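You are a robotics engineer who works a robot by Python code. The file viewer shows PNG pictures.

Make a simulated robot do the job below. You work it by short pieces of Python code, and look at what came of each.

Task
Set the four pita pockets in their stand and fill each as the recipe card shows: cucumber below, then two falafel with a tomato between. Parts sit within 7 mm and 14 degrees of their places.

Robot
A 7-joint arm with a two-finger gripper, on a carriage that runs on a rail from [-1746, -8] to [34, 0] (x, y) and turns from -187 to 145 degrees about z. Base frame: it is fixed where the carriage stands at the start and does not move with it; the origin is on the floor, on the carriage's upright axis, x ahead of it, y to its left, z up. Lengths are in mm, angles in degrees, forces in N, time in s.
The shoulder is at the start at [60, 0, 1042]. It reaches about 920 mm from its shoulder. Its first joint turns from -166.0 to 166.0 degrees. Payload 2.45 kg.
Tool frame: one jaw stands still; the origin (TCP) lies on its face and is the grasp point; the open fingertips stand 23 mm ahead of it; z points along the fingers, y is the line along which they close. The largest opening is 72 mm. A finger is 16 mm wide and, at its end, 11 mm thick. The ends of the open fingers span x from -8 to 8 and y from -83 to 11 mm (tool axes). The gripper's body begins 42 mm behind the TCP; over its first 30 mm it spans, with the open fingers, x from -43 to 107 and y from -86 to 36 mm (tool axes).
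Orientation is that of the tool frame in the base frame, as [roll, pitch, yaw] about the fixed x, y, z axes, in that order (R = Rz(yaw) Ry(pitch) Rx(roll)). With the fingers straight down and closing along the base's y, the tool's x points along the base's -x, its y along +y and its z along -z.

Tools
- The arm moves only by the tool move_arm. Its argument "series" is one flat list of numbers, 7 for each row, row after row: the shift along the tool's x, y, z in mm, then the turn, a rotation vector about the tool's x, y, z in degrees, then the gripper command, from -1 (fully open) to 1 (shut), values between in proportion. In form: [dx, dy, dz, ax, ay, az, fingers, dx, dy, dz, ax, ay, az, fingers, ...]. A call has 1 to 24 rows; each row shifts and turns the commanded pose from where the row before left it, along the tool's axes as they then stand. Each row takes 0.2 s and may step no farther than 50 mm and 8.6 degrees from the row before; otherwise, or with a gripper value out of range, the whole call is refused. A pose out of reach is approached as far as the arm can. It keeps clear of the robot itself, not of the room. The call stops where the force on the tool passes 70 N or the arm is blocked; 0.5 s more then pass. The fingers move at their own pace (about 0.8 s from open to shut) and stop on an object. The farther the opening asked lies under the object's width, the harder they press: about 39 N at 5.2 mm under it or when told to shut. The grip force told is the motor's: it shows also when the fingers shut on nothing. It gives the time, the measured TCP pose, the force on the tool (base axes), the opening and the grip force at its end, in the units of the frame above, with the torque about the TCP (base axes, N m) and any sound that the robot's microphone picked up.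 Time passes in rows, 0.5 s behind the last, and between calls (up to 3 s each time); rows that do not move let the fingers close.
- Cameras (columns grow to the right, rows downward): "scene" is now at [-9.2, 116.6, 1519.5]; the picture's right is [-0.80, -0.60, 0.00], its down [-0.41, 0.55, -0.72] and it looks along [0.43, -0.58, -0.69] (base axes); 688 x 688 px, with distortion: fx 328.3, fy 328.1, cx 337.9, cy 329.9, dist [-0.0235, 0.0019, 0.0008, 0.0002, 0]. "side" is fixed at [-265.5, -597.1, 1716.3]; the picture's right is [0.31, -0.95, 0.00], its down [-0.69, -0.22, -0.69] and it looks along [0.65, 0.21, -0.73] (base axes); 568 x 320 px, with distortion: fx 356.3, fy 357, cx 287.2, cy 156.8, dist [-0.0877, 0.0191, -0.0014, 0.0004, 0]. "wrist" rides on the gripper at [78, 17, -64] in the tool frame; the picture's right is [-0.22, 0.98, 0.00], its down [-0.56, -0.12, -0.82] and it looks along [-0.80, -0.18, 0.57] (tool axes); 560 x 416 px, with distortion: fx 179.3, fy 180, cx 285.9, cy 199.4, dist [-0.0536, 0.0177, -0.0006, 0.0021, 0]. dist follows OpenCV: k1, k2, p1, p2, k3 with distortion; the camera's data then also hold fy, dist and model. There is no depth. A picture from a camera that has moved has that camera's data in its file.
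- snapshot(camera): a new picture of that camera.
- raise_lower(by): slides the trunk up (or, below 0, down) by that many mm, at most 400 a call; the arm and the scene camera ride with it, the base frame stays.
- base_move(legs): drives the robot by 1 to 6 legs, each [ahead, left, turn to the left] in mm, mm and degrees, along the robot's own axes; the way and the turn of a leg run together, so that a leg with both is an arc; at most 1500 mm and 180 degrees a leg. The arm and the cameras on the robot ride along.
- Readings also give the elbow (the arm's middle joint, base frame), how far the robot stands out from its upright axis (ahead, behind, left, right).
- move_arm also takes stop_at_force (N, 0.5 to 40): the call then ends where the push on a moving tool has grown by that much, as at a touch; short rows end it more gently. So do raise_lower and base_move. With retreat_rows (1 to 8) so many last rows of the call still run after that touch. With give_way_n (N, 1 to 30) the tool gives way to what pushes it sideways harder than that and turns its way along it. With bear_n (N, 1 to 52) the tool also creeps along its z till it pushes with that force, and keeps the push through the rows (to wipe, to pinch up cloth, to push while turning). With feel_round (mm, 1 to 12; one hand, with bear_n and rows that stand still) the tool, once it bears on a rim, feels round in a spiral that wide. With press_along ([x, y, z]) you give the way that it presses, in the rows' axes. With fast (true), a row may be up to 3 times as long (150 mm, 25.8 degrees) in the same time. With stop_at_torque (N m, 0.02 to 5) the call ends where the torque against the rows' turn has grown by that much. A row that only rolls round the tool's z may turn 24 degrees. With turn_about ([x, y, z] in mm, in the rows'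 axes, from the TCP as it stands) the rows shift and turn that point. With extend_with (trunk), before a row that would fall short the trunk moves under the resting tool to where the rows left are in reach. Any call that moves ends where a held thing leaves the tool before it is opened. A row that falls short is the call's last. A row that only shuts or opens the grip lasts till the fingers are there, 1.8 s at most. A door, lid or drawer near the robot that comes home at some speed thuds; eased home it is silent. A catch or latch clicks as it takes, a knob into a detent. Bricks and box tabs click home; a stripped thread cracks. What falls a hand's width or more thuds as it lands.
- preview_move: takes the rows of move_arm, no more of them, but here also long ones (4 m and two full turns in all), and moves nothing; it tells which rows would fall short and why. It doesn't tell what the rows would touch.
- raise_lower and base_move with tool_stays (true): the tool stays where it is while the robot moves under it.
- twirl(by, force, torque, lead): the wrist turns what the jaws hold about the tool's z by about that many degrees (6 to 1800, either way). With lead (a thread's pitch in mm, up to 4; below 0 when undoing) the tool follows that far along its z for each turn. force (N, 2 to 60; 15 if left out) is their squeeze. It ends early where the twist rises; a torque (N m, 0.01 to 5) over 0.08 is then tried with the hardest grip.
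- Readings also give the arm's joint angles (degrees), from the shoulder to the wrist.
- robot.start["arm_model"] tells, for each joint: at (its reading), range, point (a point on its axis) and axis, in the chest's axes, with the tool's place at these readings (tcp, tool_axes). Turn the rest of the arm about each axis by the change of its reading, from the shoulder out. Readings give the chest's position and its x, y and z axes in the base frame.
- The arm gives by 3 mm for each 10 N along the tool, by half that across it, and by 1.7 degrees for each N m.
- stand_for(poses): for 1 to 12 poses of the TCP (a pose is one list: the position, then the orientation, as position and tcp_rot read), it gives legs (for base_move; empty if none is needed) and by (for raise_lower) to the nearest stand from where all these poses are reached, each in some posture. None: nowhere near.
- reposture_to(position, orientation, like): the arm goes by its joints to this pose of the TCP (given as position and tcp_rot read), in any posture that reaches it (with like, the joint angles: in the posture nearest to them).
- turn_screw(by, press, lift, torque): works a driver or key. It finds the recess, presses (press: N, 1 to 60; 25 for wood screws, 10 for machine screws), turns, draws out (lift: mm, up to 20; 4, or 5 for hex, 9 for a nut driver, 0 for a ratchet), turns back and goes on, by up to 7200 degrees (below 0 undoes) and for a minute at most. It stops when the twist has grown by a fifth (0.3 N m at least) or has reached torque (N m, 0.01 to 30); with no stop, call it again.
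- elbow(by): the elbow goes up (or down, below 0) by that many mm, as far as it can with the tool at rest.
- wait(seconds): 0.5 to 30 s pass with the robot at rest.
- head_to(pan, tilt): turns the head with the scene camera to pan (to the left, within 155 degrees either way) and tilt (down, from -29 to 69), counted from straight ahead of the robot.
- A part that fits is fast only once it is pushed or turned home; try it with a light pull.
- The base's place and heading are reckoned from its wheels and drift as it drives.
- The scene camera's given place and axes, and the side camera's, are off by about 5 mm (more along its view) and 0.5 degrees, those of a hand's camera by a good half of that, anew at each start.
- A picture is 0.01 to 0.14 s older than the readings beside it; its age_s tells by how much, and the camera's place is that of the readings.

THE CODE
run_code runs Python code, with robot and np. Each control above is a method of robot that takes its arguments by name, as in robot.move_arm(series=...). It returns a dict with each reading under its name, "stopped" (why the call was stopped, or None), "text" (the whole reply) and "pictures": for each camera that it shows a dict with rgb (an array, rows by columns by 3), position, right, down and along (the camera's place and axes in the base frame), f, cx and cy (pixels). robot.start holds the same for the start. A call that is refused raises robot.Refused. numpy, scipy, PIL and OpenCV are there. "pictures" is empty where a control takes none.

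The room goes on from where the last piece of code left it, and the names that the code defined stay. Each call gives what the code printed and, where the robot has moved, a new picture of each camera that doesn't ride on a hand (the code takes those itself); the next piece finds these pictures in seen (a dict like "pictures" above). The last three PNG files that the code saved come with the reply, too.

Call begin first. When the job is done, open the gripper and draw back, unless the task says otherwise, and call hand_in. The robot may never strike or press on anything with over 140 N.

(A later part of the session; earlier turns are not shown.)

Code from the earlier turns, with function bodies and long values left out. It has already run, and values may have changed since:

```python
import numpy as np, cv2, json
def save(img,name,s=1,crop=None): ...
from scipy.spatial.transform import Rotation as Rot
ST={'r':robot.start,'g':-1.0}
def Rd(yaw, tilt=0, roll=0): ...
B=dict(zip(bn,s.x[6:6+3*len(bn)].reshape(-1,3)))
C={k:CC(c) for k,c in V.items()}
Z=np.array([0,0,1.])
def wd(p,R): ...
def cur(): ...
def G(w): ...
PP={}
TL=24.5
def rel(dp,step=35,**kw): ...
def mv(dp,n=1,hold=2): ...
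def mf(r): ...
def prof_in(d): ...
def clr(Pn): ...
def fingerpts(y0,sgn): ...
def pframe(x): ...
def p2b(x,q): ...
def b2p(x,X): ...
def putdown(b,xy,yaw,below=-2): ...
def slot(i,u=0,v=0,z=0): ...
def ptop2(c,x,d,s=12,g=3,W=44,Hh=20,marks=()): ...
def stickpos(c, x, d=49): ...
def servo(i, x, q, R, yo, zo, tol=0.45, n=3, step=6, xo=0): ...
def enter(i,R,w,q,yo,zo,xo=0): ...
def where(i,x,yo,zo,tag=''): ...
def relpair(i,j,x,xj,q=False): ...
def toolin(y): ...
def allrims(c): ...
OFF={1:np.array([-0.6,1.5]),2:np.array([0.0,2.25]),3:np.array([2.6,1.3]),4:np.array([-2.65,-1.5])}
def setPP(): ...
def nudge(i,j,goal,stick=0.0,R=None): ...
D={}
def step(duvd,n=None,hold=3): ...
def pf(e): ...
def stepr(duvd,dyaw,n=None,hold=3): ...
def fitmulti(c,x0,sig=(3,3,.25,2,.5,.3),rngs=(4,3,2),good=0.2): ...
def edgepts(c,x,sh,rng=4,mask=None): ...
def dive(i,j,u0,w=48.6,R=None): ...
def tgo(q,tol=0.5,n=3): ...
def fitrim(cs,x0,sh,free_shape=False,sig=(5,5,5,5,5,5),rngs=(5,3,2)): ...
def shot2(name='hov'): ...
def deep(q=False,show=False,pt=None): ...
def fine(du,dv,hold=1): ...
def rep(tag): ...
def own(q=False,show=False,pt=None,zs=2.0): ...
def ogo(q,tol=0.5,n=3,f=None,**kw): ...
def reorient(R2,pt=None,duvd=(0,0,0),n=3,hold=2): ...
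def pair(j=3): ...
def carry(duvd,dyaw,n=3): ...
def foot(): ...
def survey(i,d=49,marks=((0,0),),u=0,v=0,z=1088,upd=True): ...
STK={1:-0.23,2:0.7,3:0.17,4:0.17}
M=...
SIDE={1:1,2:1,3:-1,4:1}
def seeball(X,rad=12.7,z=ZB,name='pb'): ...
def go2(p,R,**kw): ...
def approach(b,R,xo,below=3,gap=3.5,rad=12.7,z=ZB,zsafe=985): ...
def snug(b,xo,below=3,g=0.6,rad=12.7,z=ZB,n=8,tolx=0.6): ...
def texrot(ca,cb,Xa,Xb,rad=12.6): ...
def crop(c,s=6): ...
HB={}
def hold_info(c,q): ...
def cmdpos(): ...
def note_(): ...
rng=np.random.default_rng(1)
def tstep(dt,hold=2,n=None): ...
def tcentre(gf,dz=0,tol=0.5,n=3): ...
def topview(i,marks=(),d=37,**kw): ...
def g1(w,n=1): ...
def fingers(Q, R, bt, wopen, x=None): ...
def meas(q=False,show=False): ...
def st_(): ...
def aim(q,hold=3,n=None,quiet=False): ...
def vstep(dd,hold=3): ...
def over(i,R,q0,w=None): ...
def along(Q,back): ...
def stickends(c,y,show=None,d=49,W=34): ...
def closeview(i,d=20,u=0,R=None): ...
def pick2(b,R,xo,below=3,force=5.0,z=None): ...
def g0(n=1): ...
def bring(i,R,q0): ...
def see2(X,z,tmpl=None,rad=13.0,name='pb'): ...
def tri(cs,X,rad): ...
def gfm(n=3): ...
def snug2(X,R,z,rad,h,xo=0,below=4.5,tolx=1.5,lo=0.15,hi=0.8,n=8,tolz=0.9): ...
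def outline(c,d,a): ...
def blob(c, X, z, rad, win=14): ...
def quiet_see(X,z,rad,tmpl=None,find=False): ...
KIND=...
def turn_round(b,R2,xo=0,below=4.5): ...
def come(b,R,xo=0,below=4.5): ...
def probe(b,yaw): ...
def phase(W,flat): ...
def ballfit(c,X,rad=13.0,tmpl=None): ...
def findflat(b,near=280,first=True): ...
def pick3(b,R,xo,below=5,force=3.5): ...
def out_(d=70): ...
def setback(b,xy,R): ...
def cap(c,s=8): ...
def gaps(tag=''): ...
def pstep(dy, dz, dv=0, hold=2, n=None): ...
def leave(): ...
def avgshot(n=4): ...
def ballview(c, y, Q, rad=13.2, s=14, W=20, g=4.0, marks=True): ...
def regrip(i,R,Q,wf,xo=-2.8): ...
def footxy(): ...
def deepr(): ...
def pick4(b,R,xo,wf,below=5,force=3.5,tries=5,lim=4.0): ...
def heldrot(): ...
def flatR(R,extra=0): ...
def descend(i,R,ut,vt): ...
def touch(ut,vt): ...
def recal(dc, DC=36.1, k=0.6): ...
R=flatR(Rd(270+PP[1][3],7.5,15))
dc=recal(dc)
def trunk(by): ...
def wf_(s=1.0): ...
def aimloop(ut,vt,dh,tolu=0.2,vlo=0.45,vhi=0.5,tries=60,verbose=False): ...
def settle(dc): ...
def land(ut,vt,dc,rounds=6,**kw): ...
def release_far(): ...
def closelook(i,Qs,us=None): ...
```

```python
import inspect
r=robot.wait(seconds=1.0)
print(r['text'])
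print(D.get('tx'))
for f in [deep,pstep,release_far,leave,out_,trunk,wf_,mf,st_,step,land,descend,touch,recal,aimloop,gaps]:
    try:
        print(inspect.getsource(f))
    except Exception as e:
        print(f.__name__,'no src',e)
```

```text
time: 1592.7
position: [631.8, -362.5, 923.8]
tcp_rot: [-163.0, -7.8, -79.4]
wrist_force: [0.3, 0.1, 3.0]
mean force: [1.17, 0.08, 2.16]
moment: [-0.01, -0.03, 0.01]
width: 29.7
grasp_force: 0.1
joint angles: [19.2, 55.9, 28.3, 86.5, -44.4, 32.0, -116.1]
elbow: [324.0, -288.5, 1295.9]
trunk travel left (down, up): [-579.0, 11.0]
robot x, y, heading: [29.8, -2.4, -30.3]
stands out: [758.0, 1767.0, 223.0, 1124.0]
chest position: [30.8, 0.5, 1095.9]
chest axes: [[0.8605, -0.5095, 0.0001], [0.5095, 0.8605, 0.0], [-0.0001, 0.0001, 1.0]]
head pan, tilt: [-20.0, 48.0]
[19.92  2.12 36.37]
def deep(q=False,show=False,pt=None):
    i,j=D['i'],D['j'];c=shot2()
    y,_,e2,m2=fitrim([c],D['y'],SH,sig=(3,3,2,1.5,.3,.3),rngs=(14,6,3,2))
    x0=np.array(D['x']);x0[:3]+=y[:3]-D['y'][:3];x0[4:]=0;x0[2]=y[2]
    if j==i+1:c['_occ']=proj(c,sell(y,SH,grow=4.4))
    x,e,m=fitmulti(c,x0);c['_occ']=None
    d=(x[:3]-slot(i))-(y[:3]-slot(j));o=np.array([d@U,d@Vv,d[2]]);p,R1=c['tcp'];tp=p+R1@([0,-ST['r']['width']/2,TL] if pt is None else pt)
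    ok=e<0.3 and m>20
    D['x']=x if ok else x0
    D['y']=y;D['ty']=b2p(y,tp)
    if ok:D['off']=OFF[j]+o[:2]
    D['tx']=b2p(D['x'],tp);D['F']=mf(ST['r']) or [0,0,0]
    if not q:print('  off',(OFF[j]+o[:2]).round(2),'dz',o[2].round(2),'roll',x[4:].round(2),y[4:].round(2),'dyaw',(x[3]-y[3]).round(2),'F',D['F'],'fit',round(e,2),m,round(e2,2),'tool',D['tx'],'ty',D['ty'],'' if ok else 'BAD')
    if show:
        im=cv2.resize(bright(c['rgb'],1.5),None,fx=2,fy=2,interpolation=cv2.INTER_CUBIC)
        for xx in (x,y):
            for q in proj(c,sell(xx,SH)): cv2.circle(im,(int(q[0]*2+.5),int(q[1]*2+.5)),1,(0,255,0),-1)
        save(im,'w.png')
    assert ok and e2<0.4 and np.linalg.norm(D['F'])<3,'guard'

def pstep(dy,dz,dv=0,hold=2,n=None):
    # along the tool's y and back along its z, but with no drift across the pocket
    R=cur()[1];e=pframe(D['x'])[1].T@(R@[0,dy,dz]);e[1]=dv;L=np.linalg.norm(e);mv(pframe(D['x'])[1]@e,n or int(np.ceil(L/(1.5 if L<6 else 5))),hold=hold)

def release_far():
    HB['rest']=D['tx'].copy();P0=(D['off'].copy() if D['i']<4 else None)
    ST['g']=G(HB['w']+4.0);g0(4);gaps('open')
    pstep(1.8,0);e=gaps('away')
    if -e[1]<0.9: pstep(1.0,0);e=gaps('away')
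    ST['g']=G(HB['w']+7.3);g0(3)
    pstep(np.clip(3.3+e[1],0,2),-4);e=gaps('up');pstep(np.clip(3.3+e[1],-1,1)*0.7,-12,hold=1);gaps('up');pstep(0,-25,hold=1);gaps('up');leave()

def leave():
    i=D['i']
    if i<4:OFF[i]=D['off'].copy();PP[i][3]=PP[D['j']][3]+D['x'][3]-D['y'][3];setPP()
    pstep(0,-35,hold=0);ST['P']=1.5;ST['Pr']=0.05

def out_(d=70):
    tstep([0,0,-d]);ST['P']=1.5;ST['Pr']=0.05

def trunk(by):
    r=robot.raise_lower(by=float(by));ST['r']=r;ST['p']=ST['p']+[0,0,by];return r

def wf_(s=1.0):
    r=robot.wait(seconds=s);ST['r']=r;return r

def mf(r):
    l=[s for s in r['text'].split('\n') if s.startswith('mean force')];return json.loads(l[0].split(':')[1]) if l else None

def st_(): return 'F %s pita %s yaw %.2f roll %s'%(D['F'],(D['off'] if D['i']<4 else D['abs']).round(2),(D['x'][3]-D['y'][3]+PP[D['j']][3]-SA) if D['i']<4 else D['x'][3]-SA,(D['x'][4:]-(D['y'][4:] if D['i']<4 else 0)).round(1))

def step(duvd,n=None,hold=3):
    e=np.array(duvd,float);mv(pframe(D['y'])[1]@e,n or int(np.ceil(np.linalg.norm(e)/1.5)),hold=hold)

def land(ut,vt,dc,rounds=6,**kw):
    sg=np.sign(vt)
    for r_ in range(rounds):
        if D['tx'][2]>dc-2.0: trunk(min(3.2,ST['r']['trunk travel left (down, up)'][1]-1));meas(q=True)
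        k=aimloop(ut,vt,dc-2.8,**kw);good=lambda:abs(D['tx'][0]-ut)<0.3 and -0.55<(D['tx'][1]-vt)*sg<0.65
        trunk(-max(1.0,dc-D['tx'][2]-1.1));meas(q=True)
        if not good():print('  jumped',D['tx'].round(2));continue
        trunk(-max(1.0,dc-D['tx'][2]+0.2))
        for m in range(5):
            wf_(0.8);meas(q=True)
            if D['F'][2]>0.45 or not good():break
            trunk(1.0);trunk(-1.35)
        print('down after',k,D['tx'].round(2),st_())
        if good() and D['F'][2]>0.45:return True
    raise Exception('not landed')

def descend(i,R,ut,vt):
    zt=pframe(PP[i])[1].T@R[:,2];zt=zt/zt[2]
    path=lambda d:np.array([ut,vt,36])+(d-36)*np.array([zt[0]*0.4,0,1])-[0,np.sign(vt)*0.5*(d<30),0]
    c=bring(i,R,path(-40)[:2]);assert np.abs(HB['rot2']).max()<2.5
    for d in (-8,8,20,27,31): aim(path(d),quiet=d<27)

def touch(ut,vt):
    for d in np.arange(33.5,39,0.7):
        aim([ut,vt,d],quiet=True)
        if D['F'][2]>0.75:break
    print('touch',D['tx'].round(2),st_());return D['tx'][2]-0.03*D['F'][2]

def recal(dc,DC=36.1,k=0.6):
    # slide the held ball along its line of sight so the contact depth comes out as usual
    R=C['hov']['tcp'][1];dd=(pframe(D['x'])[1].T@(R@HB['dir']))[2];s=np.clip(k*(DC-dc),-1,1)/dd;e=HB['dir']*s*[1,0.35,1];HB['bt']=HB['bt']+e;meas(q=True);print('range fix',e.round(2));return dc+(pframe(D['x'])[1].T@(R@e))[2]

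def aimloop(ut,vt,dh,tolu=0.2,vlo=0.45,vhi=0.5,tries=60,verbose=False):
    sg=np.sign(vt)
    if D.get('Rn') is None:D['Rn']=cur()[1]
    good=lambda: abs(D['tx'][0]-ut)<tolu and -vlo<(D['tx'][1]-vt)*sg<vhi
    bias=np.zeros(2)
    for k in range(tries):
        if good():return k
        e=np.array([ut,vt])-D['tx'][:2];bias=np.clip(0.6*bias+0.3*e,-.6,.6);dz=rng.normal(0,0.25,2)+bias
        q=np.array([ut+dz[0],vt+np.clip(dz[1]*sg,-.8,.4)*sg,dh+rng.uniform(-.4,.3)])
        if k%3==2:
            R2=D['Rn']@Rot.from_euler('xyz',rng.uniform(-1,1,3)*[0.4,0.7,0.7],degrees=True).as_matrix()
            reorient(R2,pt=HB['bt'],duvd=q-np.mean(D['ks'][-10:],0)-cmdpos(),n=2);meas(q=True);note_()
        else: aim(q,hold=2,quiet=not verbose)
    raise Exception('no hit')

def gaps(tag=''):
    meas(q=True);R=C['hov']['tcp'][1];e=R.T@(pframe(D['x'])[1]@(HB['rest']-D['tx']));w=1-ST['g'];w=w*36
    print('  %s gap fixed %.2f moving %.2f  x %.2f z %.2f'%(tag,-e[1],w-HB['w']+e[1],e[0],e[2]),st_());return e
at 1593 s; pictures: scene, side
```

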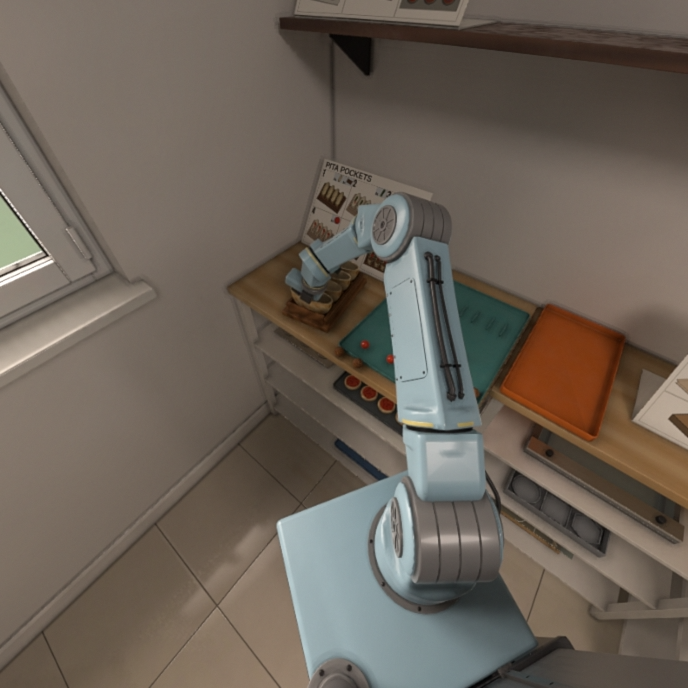

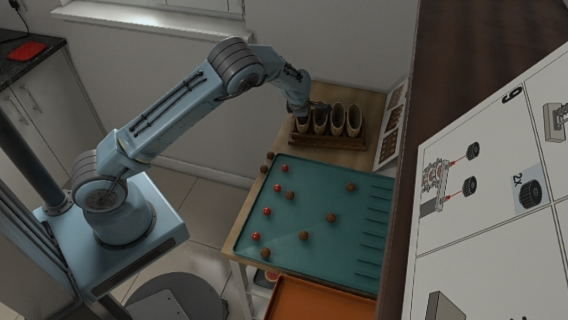

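```python
try:
    deep(show=True,pt=HB['bt'])
except AssertionError as e: print('guard',e)
print(HB)
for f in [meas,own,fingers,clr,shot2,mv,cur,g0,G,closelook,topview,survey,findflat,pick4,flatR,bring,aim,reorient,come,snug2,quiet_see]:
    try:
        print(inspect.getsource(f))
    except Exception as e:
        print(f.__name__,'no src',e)
```

```text
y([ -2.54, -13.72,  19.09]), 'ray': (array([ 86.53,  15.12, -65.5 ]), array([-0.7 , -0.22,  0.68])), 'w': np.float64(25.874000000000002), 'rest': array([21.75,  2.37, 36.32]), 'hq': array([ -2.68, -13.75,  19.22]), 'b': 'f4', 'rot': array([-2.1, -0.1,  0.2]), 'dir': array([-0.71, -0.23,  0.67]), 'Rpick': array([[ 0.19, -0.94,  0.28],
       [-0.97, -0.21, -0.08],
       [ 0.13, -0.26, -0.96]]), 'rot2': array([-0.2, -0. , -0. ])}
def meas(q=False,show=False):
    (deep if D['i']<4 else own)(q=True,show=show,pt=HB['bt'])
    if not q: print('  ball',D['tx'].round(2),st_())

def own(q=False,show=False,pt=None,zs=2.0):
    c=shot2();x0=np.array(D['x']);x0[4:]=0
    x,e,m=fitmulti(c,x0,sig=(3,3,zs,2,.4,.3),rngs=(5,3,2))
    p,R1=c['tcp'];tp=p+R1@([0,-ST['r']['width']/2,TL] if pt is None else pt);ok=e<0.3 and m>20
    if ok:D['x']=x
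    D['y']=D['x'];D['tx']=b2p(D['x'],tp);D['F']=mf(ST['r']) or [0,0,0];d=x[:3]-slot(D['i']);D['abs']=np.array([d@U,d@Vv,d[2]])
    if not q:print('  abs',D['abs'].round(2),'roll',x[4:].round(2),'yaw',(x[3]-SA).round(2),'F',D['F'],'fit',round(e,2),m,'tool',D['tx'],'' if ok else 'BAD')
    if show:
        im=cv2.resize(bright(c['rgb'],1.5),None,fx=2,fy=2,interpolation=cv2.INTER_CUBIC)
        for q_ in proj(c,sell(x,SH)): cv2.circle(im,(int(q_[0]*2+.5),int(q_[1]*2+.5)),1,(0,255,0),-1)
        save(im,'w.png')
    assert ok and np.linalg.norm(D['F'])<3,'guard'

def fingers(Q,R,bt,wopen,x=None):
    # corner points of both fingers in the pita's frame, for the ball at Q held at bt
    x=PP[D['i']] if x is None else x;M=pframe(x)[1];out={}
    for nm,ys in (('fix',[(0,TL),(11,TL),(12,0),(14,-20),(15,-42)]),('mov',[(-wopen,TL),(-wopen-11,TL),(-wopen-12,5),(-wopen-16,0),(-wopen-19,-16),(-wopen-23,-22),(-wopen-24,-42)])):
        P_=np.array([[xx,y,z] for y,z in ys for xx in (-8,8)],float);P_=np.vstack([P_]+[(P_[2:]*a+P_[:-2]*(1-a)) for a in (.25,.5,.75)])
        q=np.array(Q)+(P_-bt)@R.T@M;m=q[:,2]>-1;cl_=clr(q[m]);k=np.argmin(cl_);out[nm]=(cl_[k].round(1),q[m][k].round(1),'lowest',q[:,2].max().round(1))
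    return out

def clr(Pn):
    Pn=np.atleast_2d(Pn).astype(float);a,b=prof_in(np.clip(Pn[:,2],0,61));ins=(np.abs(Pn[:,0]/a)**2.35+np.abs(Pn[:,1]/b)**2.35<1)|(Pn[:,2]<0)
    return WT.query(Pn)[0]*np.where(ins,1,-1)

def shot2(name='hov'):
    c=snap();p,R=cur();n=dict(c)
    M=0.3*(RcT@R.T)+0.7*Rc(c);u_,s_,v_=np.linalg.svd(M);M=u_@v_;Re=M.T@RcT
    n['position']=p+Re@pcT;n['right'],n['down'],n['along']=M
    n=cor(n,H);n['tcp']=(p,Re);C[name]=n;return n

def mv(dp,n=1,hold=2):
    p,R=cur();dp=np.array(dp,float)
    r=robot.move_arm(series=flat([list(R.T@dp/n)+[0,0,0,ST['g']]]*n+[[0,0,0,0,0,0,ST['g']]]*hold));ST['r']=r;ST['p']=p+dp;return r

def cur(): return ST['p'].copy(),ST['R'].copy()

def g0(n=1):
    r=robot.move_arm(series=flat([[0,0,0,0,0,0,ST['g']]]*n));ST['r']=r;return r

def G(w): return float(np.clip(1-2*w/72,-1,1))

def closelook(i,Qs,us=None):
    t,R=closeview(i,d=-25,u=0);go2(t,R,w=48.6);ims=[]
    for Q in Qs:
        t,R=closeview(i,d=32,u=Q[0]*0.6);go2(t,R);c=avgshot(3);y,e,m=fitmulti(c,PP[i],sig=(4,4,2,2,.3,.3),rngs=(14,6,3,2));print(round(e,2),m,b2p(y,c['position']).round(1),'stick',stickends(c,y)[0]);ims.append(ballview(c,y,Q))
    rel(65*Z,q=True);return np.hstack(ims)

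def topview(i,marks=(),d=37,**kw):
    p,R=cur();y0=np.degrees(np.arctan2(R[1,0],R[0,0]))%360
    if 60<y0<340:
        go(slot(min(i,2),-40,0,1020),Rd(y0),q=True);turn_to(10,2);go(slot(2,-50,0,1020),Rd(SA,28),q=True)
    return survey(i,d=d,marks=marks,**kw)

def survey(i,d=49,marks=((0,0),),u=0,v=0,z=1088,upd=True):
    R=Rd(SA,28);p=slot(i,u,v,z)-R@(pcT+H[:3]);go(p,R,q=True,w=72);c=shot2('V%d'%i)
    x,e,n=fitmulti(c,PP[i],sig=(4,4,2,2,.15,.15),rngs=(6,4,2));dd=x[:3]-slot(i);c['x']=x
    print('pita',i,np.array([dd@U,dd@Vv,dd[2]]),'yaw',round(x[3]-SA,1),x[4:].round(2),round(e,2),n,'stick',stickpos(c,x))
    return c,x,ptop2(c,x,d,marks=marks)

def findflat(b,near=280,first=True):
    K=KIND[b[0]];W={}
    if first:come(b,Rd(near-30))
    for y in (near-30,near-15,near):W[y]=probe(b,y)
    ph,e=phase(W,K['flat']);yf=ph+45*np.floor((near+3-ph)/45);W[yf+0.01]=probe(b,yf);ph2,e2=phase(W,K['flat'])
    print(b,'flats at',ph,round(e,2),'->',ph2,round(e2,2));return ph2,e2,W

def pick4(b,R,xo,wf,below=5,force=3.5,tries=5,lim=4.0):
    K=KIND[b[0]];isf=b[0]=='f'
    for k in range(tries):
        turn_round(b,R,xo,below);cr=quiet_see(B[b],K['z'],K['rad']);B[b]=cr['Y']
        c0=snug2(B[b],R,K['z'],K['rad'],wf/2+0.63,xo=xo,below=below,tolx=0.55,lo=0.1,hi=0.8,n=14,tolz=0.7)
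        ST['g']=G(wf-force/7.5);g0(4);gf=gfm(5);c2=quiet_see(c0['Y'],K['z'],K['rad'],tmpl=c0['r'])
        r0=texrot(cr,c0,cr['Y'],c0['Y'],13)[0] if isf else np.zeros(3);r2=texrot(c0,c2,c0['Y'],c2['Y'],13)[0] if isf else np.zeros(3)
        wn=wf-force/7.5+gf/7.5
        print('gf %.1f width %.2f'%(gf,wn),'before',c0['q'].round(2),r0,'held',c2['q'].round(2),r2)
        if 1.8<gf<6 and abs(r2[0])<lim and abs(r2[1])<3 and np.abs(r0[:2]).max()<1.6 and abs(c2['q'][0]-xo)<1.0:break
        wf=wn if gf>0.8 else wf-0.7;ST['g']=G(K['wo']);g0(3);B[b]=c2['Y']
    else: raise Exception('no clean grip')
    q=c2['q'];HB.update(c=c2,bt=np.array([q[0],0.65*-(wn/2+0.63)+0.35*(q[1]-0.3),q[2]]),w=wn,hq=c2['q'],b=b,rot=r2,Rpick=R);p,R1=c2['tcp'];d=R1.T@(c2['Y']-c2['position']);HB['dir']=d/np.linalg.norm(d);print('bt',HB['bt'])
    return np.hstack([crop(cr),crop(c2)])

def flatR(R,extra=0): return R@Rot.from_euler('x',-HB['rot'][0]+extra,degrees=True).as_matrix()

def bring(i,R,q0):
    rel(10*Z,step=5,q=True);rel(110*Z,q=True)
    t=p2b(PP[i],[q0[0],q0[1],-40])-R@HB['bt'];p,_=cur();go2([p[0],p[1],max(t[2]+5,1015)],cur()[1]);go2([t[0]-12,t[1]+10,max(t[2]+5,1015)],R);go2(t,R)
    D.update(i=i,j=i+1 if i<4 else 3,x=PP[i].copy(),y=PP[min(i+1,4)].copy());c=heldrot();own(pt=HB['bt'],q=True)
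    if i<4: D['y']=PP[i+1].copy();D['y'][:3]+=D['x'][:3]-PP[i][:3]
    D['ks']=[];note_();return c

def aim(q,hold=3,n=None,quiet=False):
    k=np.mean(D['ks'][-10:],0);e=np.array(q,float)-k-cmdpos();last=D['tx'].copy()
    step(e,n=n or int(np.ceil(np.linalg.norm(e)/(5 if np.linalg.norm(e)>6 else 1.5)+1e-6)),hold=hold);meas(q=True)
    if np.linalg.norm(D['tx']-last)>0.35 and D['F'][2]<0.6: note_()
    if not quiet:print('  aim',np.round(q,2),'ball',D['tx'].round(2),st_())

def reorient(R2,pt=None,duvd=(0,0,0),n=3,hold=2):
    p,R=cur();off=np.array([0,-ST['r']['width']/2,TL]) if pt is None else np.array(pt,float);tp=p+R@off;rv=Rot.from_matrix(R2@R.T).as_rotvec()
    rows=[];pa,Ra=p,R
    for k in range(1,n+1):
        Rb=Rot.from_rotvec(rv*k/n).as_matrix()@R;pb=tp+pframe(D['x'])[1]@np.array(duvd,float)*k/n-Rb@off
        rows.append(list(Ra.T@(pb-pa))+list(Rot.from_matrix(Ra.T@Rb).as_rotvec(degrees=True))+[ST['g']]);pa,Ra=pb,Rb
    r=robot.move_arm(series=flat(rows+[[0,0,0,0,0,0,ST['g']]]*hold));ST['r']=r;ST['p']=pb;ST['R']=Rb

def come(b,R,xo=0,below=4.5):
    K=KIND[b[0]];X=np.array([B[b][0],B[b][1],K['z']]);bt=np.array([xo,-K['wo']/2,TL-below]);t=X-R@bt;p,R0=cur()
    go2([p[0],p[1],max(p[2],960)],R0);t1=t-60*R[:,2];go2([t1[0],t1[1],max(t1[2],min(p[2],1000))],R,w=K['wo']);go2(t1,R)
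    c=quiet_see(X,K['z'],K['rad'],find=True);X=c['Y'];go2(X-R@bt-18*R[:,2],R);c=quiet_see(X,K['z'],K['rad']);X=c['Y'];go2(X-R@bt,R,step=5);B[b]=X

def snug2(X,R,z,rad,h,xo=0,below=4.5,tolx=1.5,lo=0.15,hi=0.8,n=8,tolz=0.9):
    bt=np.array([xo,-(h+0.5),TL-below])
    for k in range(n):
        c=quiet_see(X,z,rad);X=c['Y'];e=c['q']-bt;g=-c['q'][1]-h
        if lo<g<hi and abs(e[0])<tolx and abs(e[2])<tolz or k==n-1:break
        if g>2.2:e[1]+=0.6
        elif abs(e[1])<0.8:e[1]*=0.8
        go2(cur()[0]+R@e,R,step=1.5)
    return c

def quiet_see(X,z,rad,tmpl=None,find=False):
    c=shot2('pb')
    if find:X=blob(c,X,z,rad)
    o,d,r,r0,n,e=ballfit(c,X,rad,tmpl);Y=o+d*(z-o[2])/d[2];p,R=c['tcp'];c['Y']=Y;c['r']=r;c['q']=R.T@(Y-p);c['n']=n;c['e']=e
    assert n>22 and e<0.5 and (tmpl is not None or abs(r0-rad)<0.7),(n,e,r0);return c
at 1593 s; pictures: w.png
```

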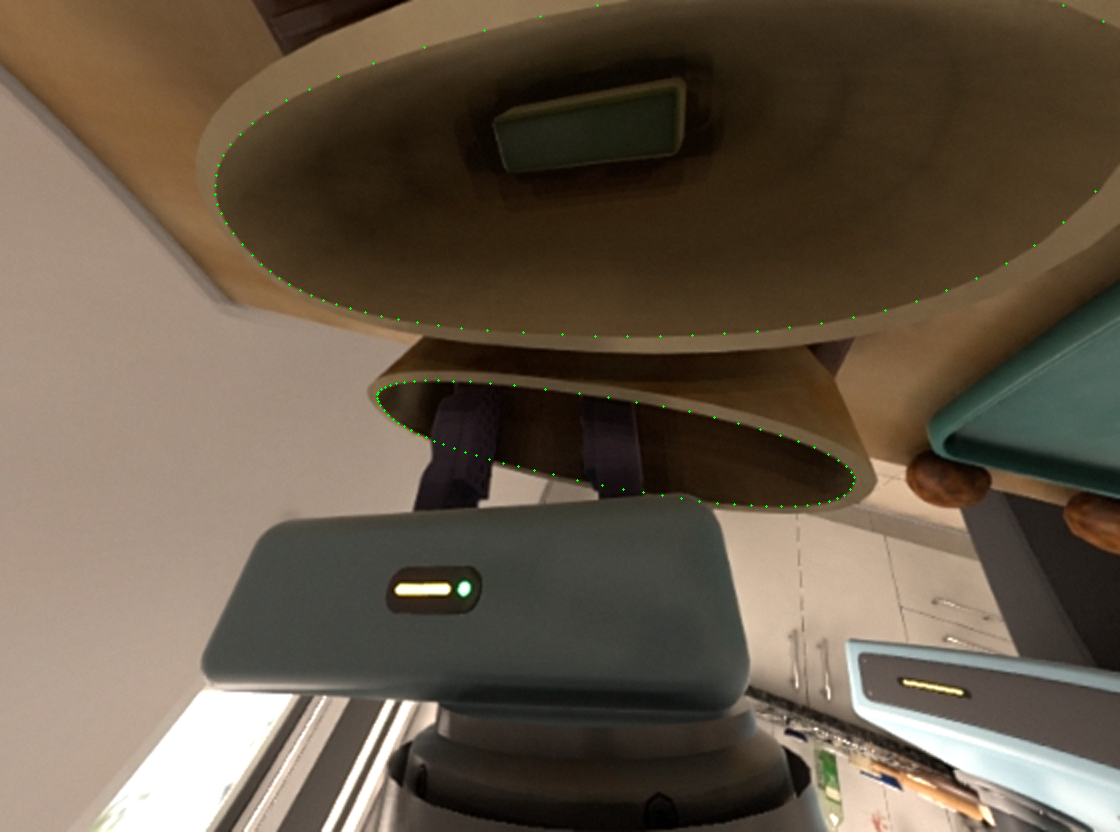

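```python
deep(pt=HB['bt'])
print(st_())
R=C['hov']['tcp'][1]
print(fingers(D['tx'],R,HB['bt'],29.8,x=D['x']))
print(HB['bt'],TL)
M=pframe(D['x'])[1]
for nm,pt in (('fix in +x',[8,0,TL]),('fix in -x',[-8,0,TL]),('fix out +x',[8,11,TL]),('fix out -x',[-8,11,TL])):
    print(nm,(D['tx']+M.T@R@(np.array(pt)-HB['bt'])).round(1))
```

```text
off [-0.53  0.88] dz -0.2 roll [-0.19  0.11] [-0.03  0.36] dyaw -0.07 F [1.15, 0.17, 3.02] fit 0.14 60 0.16 tool [19.93  2.09 36.34] ty [19.34 58.59 36.54] 
Traceback (most recent call last):
  File "code184", line 2, in <module>
    deep(pt=HB['bt'])
    ~~~~^^^^^^^^^^^^^
  File "code106", line 25, in deep
    assert ok and e2<0.4 and np.linalg.norm(D['F'])<3,'guard'
           ^^^^^^^^^^^^^^^^^^^^^^^^^^^^^^^^^^^^^^^^^^
AssertionError: guard
at 1593 s; pictures: none, as the robot has not moved
```

```python
R=C['hov']['tcp'][1]
print(fingers(D['tx'],R,HB['bt'],29.8,x=D['x']))
print(HB['bt'],TL)
M=pframe(D['x'])[1]
for nm,pt in (('fix in +x',[8,0,TL]),('fix in -x',[-8,0,TL]),('fix out +x',[8,11,TL]),('fix out -x',[-8,11,TL])):
    print(nm,(D['tx']+M.T@R@(np.array(pt)-HB['bt'])).round(1))
for d in (30,36,40,44,48,52,56,60): print(d,prof_in(np.array([d])))
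```

```text
{'fix': (np.float64(5.4), array([-2.2, -9.9, 47.1]), 'lowest', np.float64(49.3)), 'mov': (np.float64(2.8), array([47.5,  7.6, 34.4]), 'lowest', np.float64(37.6))}
[ -2.54 -13.72  19.09] 24.5
fix in +x [ 8.3 -9.5 44. ]
fix in -x [ 8.4  6.3 46.2]
fix out +x [-2.2 -9.9 47.1]
fix out -x [-2.1  6.  49.3]
30 (array([57.92]), array([18.5]))
36 (array([54.99]), array([17.61]))
40 (array([52.64]), array([16.9]))
44 (array([49.9]), array([16.09]))
48 (array([46.73]), array([15.17]))
52 (array([43.03]), array([14.11]))
56 (array([38.66]), array([12.89]))
60 (array([33.35]), array([11.48]))
at 1593 s; pictures: none, as the robot has not moved
```

```python
trunk(1.5);wf_(0.8);e=gaps('lifted')
```

```text
lifted gap fixed 1.47 moving 2.53  x -0.18 z 1.56 F [0.44, 0.15, -0.07] pita [-0.47  0.72] yaw 0.09 roll [-0.1 -0.2]
at 1594 s; pictures: scene, side
```

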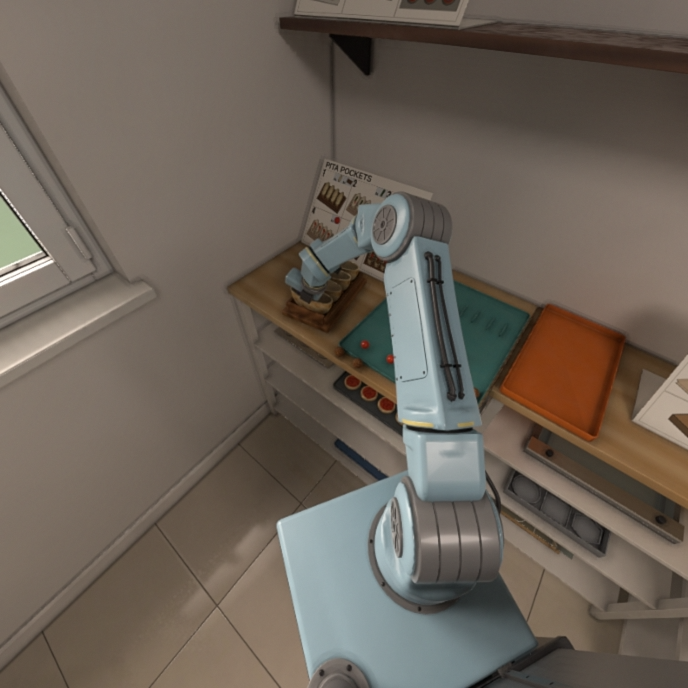

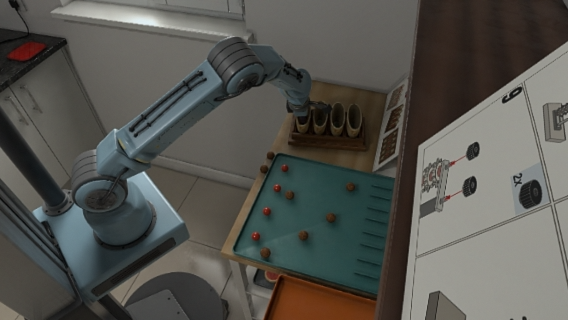

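```python
ST['g']=G(HB['w']+7.3);g0(3)
pstep(np.clip(3.3+e[1],0,2),-4);e=gaps('up');pstep(np.clip(3.3+e[1],-1,1)*0.7,-12,hold=1);gaps('up');pstep(0,-25,hold=1);gaps('up');leave()
print(ST['r']['trunk travel left (down, up)'])
im=closelook(1,[[21.5,2.5,36.3]]);save(im,'a.png')
```

```text
up gap fixed 2.93 moving 4.37  x -0.89 z 5.16 F [-0.11, -0.09, 0.02] pita [-0.46  0.7 ] yaw 0.13 roll [-0.1 -0.1]
  up gap fixed 3.85 moving 3.45  x -1.82 z 15.88 F [0, 0, 0] pita [-0.47  0.66] yaw 0.15 roll [-0.2 -0.1]
  up gap fixed 3.25 moving 4.05  x -6.85 z 41.55 F [0, 0, 0] pita [-0.35  0.68] yaw 0.20 roll [-0.  -0.1]
[-580.0, 10.0]
0.14 47 [ 13.3 -27.6 -58.7] stick [-23.5   5.9  -8.8]
at 1603 s; pictures: scene, side, a.png
```

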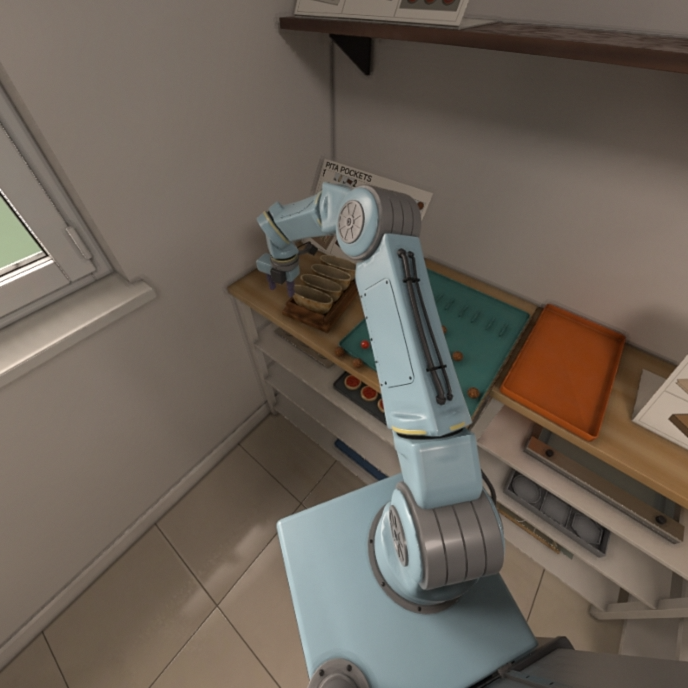

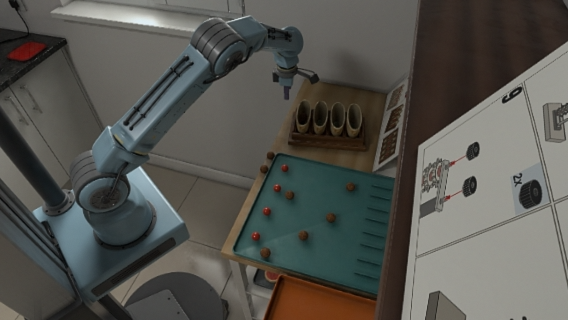

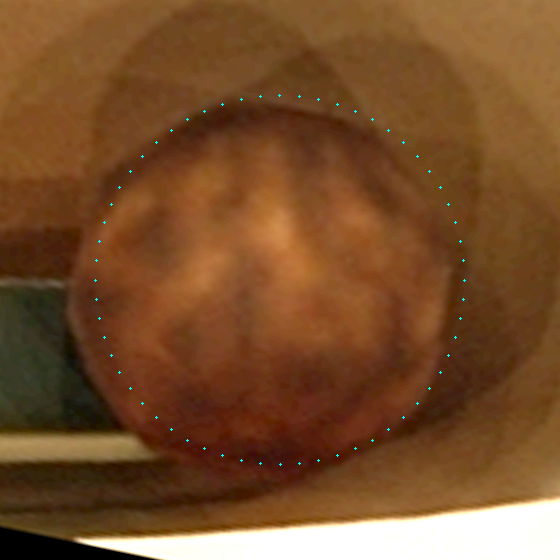

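```python
print(STK,SIDE,OFF,KIND)
for i in (2,3,4):
  sg=SIDE[i] if isinstance(SIDE,dict) else 1
  D['i']=i
  for tilt in (7.5,10):
    for roll in (8,10,12,15):
      for below in (4.2,5):
        R=Rd(270+PP[i][3],tilt,roll);bt=np.array([-2.8*sg,-13.7,TL-below]);Q=[21.6,2.8*sg,36.2]
        f=fingers(Q,R,bt,33)
        print(i,tilt,roll,below,'wd',round(wd(p2b(PP[i],Q)-R@bt,R)),'fix',f['fix'][0],f['fix'][3],'mov',f['mov'][0],f['mov'][1])
D['i']=1
```

```text
{1: np.float64(0.1), 2: 0.45, 3: 0.17, 4: 0.17} {1: 1, 2: 1, 3: -1, 4: 1} {1: array([-0.35,  0.68]), 2: array([0.35, 0.55]), 3: array([-0.2, -1.1]), 4: array([-0.1,  0.2])} {'f': {'z': 876.3, 'rad': 13.2, 'h': 13.0, 'flat': 23.5, 'asked': 22.7, 'wo': 33.0}, 't': {'z': 875.0, 'rad': 11.55, 'h': 11.5, 'flat': 20.5, 'asked': 19.9, 'wo': 30.0}}
2 7.5 8 4.2 wd 650 fix 7.4 44.4 mov -0.9 [52.2  8.  36.8]
2 7.5 8 5 wd 650 fix 7.1 45.2 mov -1.3 [52.3  7.9 37.6]
2 7.5 10 4.2 wd 645 fix 7.1 45.2 mov -0.6 [52.2  8.1 35.8]
2 7.5 10 5 wd 645 fix 6.8 46.0 mov -1.0 [52.3  8.  36.5]
2 7.5 12 4.2 wd 641 fix 6.8 46.0 mov -0.4 [52.1  8.2 34.7]
2 7.5 12 5 wd 641 fix 6.6 46.8 mov -0.7 [52.3  8.1 35.5]
2 7.5 15 4.2 wd 634 fix 6.5 47.2 mov 0.4 [52.   8.4 33.1]
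2 7.5 15 5 wd 634 fix 6.2 48.0 mov -0.3 [52.2  8.3 33.9]
2 10 8 4.2 wd 644 fix 6.1 44.6 mov -1.6 [54.3 14.4  0.5]
2 10 8 5 wd 644 fix 6.2 45.4 mov -1.6 [54.4 14.2  1.2]
2 10 10 4.2 wd 639 fix 6.2 45.4 mov -0.8 [52.2  8.1 36. ]
2 10 10 5 wd 639 fix 6.4 46.2 mov -1.2 [53.1 14.4  0.1]
2 10 12 4.2 wd 634 fix 6.4 46.2 mov -0.5 [52.1  8.3 34.9]
2 10 12 5 wd 635 fix 5.6 47.0 mov -0.7 [52.3  8.2 35.7]
2 10 15 4.2 wd 628 fix 5.7 47.4 mov -0.3 [52.   8.6 33.4]
2 10 15 5 wd 628 fix 5.8 48.2 mov -0.3 [52.2  8.4 34.1]
3 7.5 8 4.2 wd 692 fix 7.2 45.1 mov -1.2 [52.2  7.9 37.6]
3 7.5 8 5 wd 692 fix 6.9 45.9 mov -1.5 [52.3  7.8 38.3]
3 7.5 10 4.2 wd 687 fix 6.9 46.0 mov -0.9 [52.2  8.1 36.5]
3 7.5 10 5 wd 688 fix 6.6 46.7 mov -1.2 [52.3  8.  37.3]
3 7.5 12 4.2 wd 683 fix 6.6 46.8 mov -0.6 [52.1  8.2 35.4]
3 7.5 12 5 wd 683 fix 6.4 47.6 mov -0.9 [52.3  8.1 36.2]
3 7.5 15 4.2 wd 677 fix 6.3 48.0 mov -0.2 [52.   8.4 33.9]
3 7.5 15 5 wd 677 fix 6.0 48.7 mov -0.4 [52.2  8.3 34.6]
3 10 8 4.2 wd 685 fix 6.1 45.6 mov -1.5 [54.3 14.3  1.4]
3 10 8 5 wd 686 fix 6.3 46.3 mov -1.6 [52.3  7.7 38.8]
3 10 10 4.2 wd 681 fix 6.3 46.4 mov -1.2 [53.  14.5  0.3]
3 10 10 5 wd 681 fix 5.6 47.1 mov -1.4 [52.3  7.9 37.7]
3 10 12 4.2 wd 677 fix 5.5 47.2 mov -0.7 [52.1  8.2 35.9]
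3 10 12 5 wd 677 fix 5.6 47.9 mov -1.0 [52.3  8.1 36.7]
3 10 15 4.2 wd 671 fix 5.8 48.4 mov -0.4 [52.   8.5 34.3]
3 10 15 5 wd 671 fix 5.6 49.1 mov -0.6 [52.2  8.4 35.1]
4 7.5 8 4.2 wd 734 fix 7.4 44.4 mov -0.9 [52.2  8.  36.8]
4 7.5 8 5 wd 734 fix 7.1 45.2 mov -1.3 [52.3  7.9 37.6]
4 7.5 10 4.2 wd 730 fix 7.1 45.2 mov -0.6 [52.2  8.1 35.8]
4 7.5 10 5 wd 730 fix 6.8 46.0 mov -1.0 [52.3  8.  36.5]
4 7.5 12 4.2 wd 726 fix 6.8 46.0 mov -0.4 [52.1  8.2 34.7]
4 7.5 12 5 wd 726 fix 6.6 46.8 mov -0.7 [52.3  8.1 35.5]
4 7.5 15 4.2 wd 720 fix 6.5 47.2 mov 0.4 [52.   8.4 33.1]
4 7.5 15 5 wd 720 fix 6.2 48.0 mov -0.3 [52.2  8.3 33.9]
4 10 8 4.2 wd 727 fix 6.1 44.6 mov -1.6 [54.3 14.4  0.5]
4 10 8 5 wd 728 fix 6.2 45.4 mov -1.6 [54.4 14.2  1.2]
4 10 10 4.2 wd 723 fix 6.2 45.4 mov -0.8 [52.2  8.1 36. ]
4 10 10 5 wd 723 fix 6.4 46.2 mov -1.2 [53.1 14.4  0.1]
4 10 12 4.2 wd 719 fix 6.4 46.2 mov -0.5 [52.1  8.3 34.9]
4 10 12 5 wd 719 fix 5.6 47.0 mov -0.7 [52.3  8.2 35.7]
4 10 15 4.2 wd 714 fix 5.7 47.4 mov -0.3 [52.   8.6 33.4]
4 10 15 5 wd 714 fix 5.8 48.2 mov -0.3 [52.2  8.4 34.1]
at 1603 s; pictures: none, as the robot has not moved
```

```python
def release_far():
    HB['rest']=D['tx'].copy()
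    ST['g']=G(HB['w']+4.0);g0(4);gaps('open')
    pstep(1.8,-0.4);e=gaps('away')
    if -e[1]<0.9: pstep(1.0,-0.3);e=gaps('away')
    ST['g']=G(HB['w']+min(7.3,5.2-e[1]));g0(3)
    pstep(np.clip(3.3+e[1],0,2),-4);e=gaps('up');ST['g']=G(HB['w']+7.3);pstep(np.clip(3.3+e[1],-1,1)*0.7,-12,hold=1);gaps('up');pstep(0,-25,hold=1);gaps('up');leave()
print(cur()[0],B)
p,R=cur();go2([p[0],p[1],1030],R);go2([560,-400,1030],R)
ph,e,W=findflat('f3');print(ph,e,W)
```

```text
[ 646.41 -301.99 1002.99] {'t1': array([ 432.84, -362.83,  873.96]), 't2': array([ 350.52, -365.74,  875.  ]), 't3': array([ 263.29, -364.45,  873.97]), 't4': array([ 177.65, -364.09,  873.97]), 'f3': array([ 422.26, -574.4 ,  875.4 ]), 'f4': array([ 395.61, -472.55,  876.3 ]), 'f5': array([ 336.3 , -409.37,  875.4 ]), 'f6': array([ 218.52, -484.95,  875.22]), 'f7': array([ 296.39, -542.93,  875.4 ]), 'f8': array([ 139.47, -405.14,  875.46])}
  yaw 250 width 25.40 before [ -0.8 -13.2  19.5] after [ -0.9 -13.2  19.5]
  yaw 265 width 25.28 before [  1.  -13.4  20.1] after [  1.  -13.3  20.1]
  yaw 280 width 25.05 before [ -0.4 -13.2  20. ] after [ -0.7 -12.9  20. ]
  yaw 273.2 width 25.44 before [  0.2 -13.6  20.1] after [ -0.1 -13.3  20.1]
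f3 flats at 3.25 0.49 -> 17.0 0.5
17.0 0.5021080911685242 {250: np.float64(25.4), 265: np.float64(25.28333333333333), 280: np.float64(25.053333333333335), np.float64(273.26): np.float64(25.44333333333333)}
at 1636 s; pictures: scene, side
```

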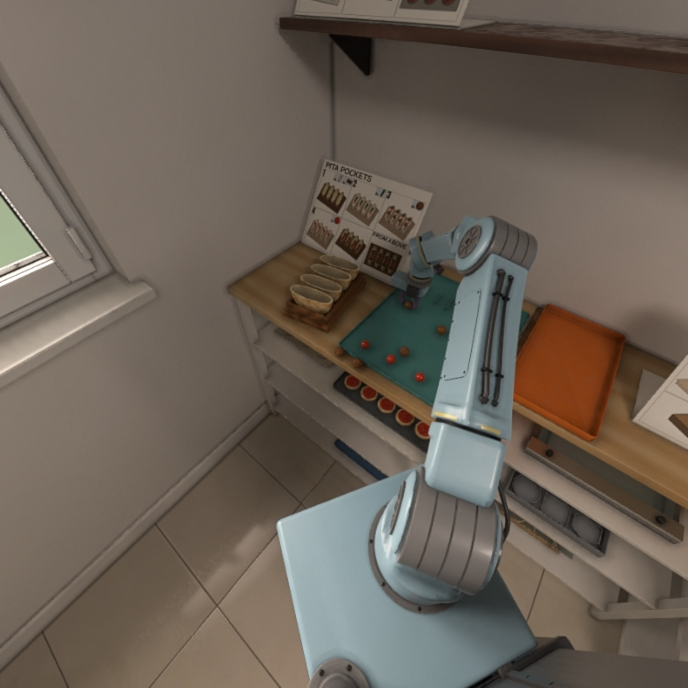

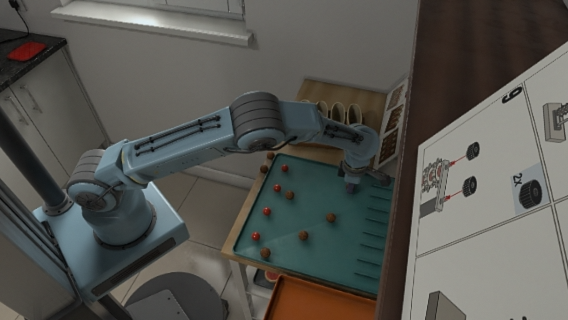

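```python
W3=dict(W)
for y in (258,240,228,216,204,192,180,168,156,144,132,120,108):
    try: W3[y]=probe('f3',y)
    except AssertionError as e: print(y,'fit failed',e)
print({k:round(v,2) for k,v in sorted(W3.items())},B['f3'])
```

```text
yaw 258 width 25.42 before [  0.9 -13.7  19.8] after [  1.1 -13.4  19.8]
  yaw 240 width 25.06 before [ -0.1 -13.3  20.3] after [ -0.2 -13.3  20.3]
  yaw 228 width 25.26 before [ -0.1 -13.9  19.6] after [  0.4 -13.4  19.6]
  yaw 216 width 24.72 before [  0.3 -13.6  19.7] after [  0.3 -12.9  19.7]
  yaw 204 width 24.52 before [  0.4 -13.7  20. ] after [  0.  -12.5  19.9]
  yaw 192 width 24.47 before [  0.4 -13.5  19.8] after [ -0.4 -12.8  19.8]
  yaw 180 width 24.11 before [ -0.2 -14.   19.7] after [  0.3 -12.4  19.7]
  yaw 168 width 24.06 before [ -1.  -13.3  19.7] after [ -0.9 -12.6  19.7]
  yaw 156 width 23.75 before [ -0.7 -13.3  19.9] after [ -0.  -12.   19.8]
  yaw 144 width 24.00 before [ -0.2 -13.5  19.9] after [ -0.2 -12.5  19.9]
  yaw 132 width 24.09 before [  1.  -13.5  20. ] after [  0.8 -12.1  20. ]
  yaw 120 width 24.58 before [ -0.6 -13.2  20.3] after [ -0.9 -12.4  20.3]
  yaw 108 width 24.97 before [  0.1 -13.4  20.4] after [  0.1 -13.1  20.5]
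{108: np.float64(24.97), 120: np.float64(24.58), 132: np.float64(24.09), 144: np.float64(24.0), 156: np.float64(23.75), 168: np.float64(24.06), 180: np.float64(24.11), 192: np.float64(24.47), 204: np.float64(24.52), 216: np.float64(24.72), 228: np.float64(25.26), 240: np.float64(25.06), 250: np.float64(25.4), 258: np.float64(25.42), 265: np.float64(25.28), np.float64(273.26): np.float64(25.44), 280: np.float64(25.05)} [ 423.04 -566.04  876.3 ]
at 1732 s; pictures: scene, side
```

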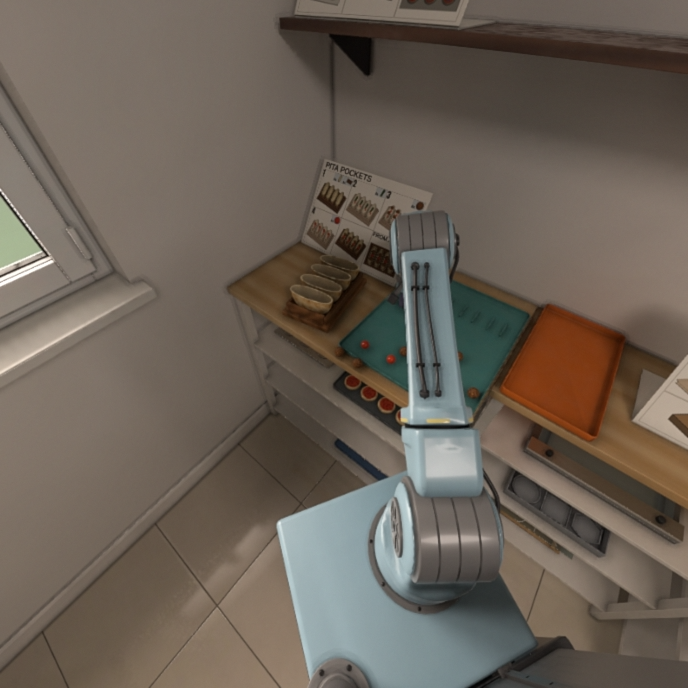

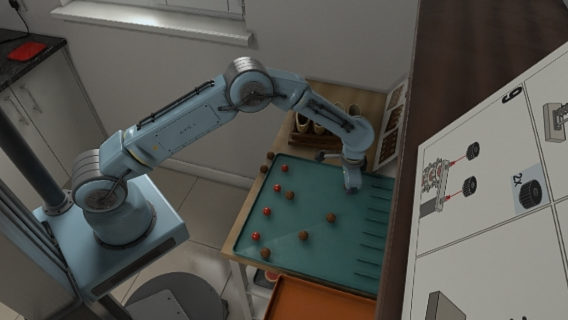

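```python
im=pick4('f3',Rd(134,7.5,11),-2.8,24.1,below=4.7);save(im,'a.png');print(HB['rot'],HB['w'])
```

```text
gf 12.6 width 25.32 before [ -2.78 -13.01  19.94] [-1.2  0.4 -1.2] held [ -2.79 -12.33  19.81] [ 0.4 -0.7 -0.5]
gf 2.8 width 25.23 before [ -3.03 -13.51  19.73] [-1.8  0.2 -0.5] held [ -3.1  -12.59  19.45] [ 1.1 -0.4 -0.5]
gf 3.2 width 25.18 before [ -2.6  -13.56  19.46] [-1.  -0.1 -1.1] held [ -2.69 -12.88  19.25] [ 0.7 -0.3 -0.3]
bt [ -2.69 -13.21  19.25]
[ 0.7 -0.3 -0.3] 25.182666666666673
at 1758 s; pictures: scene, side, a.png
```

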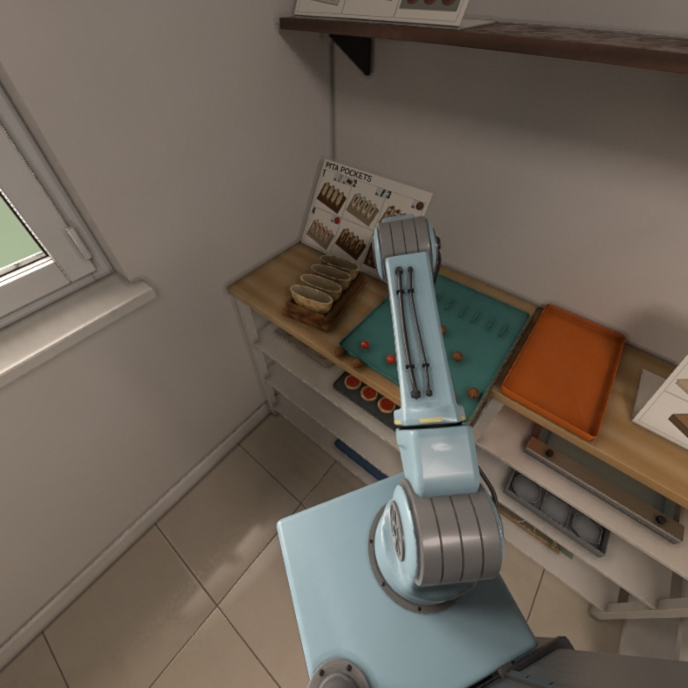

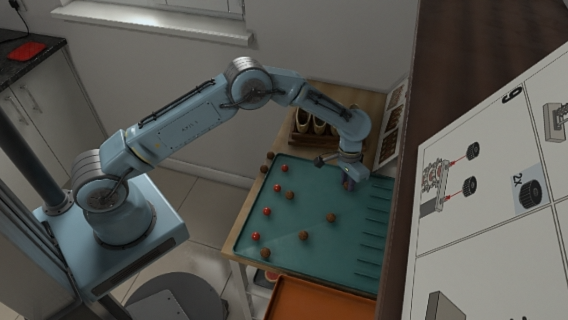

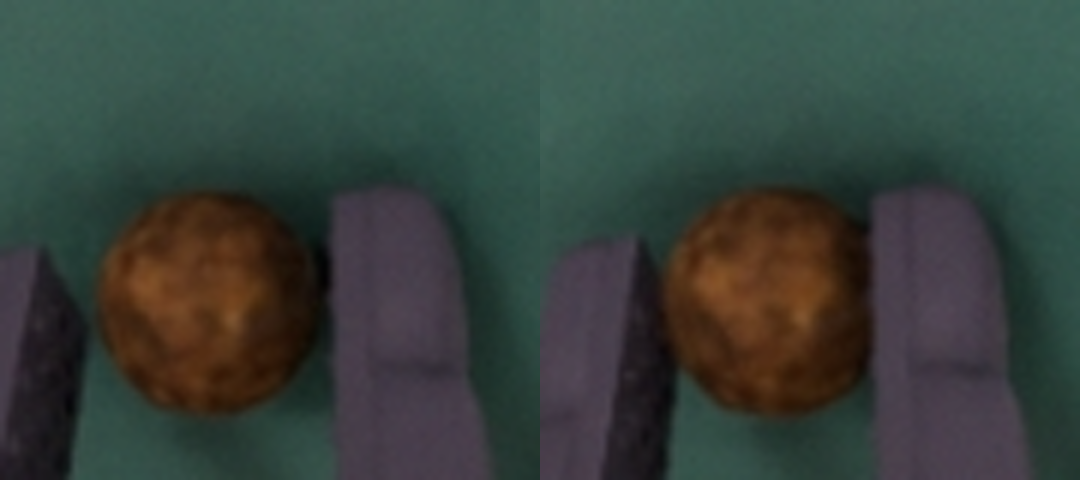

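```python
def bring(i,R,q0):
    rel(10*Z,step=5,q=True);rel(110*Z,q=True)
    t=p2b(PP[i],[q0[0],q0[1],-40])-R@HB['bt'];p,R0=cur();zt=max(t[2]+5,1015);go2([p[0],p[1],zt],R0)
    if Rot.from_matrix(R@R0.T).magnitude()>0.8:
        ya,yb=[np.degrees(np.arctan2(r_[1,0],r_[0,0]))%360 for r_ in (R0,R)]
        go2([450,-420,zt],R0);go2([470,-410,zt],Rd((ya+yb)/2));go2([500,-400,zt],R)
    go2([t[0]-12,t[1]+10,zt],R);go2(t,R)
    D.update(i=i,j=i+1 if i<4 else 3,x=PP[i].copy(),y=PP[min(i+1,4)].copy());c=heldrot();own(pt=HB['bt'],q=True)
    if i<4: D['y']=PP[i+1].copy();D['y'][:3]+=D['x'][:3]-PP[i][:3]
    D['ks']=[];D['Rn']=None;note_();return c
i=2;R=flatR(Rd(270+PP[i][3],7.5,11));ut,vt=STK[i]+21.65,2.85*SIDE[i]
descend(i,R,ut,vt);dc0=touch(ut,vt);print(dc0,fingers(D['tx'],C['hov']['tcp'][1],HB['bt'],HB['w']))
```

```text
turn in grip (array([-0.3,  0.3, -0.7]), 0.87) 3.1
  aim [21.44  2.35 27.  ] ball [21.79  3.46 26.71] F [-0.29, -0.01, -0.16] pita [0.48 0.55] yaw 0.18 roll [-0.3 -0.1]
  aim [21.73  2.85 31.  ] ball [20.89  2.55 30.68] F [-0.21, -0.21, 0.19] pita [0.71 0.9 ] yaw 2.69 roll [-0.2 -0.2]
touch [21.28  1.44 35.94] F [0.68, -0.26, 1.04] pita [0.67 2.54] yaw 4.61 roll [-1.1 -0.2]
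35.90831513317154 {'fix': (np.float64(5.6), array([ -1.6, -10.5,  43.9]), 'lowest', np.float64(46.0)), 'mov': (np.float64(2.3), array([44.9, -9.2, 35.7]), 'lowest', np.float64(39.7))}
at 1783 s; pictures: scene, side
```

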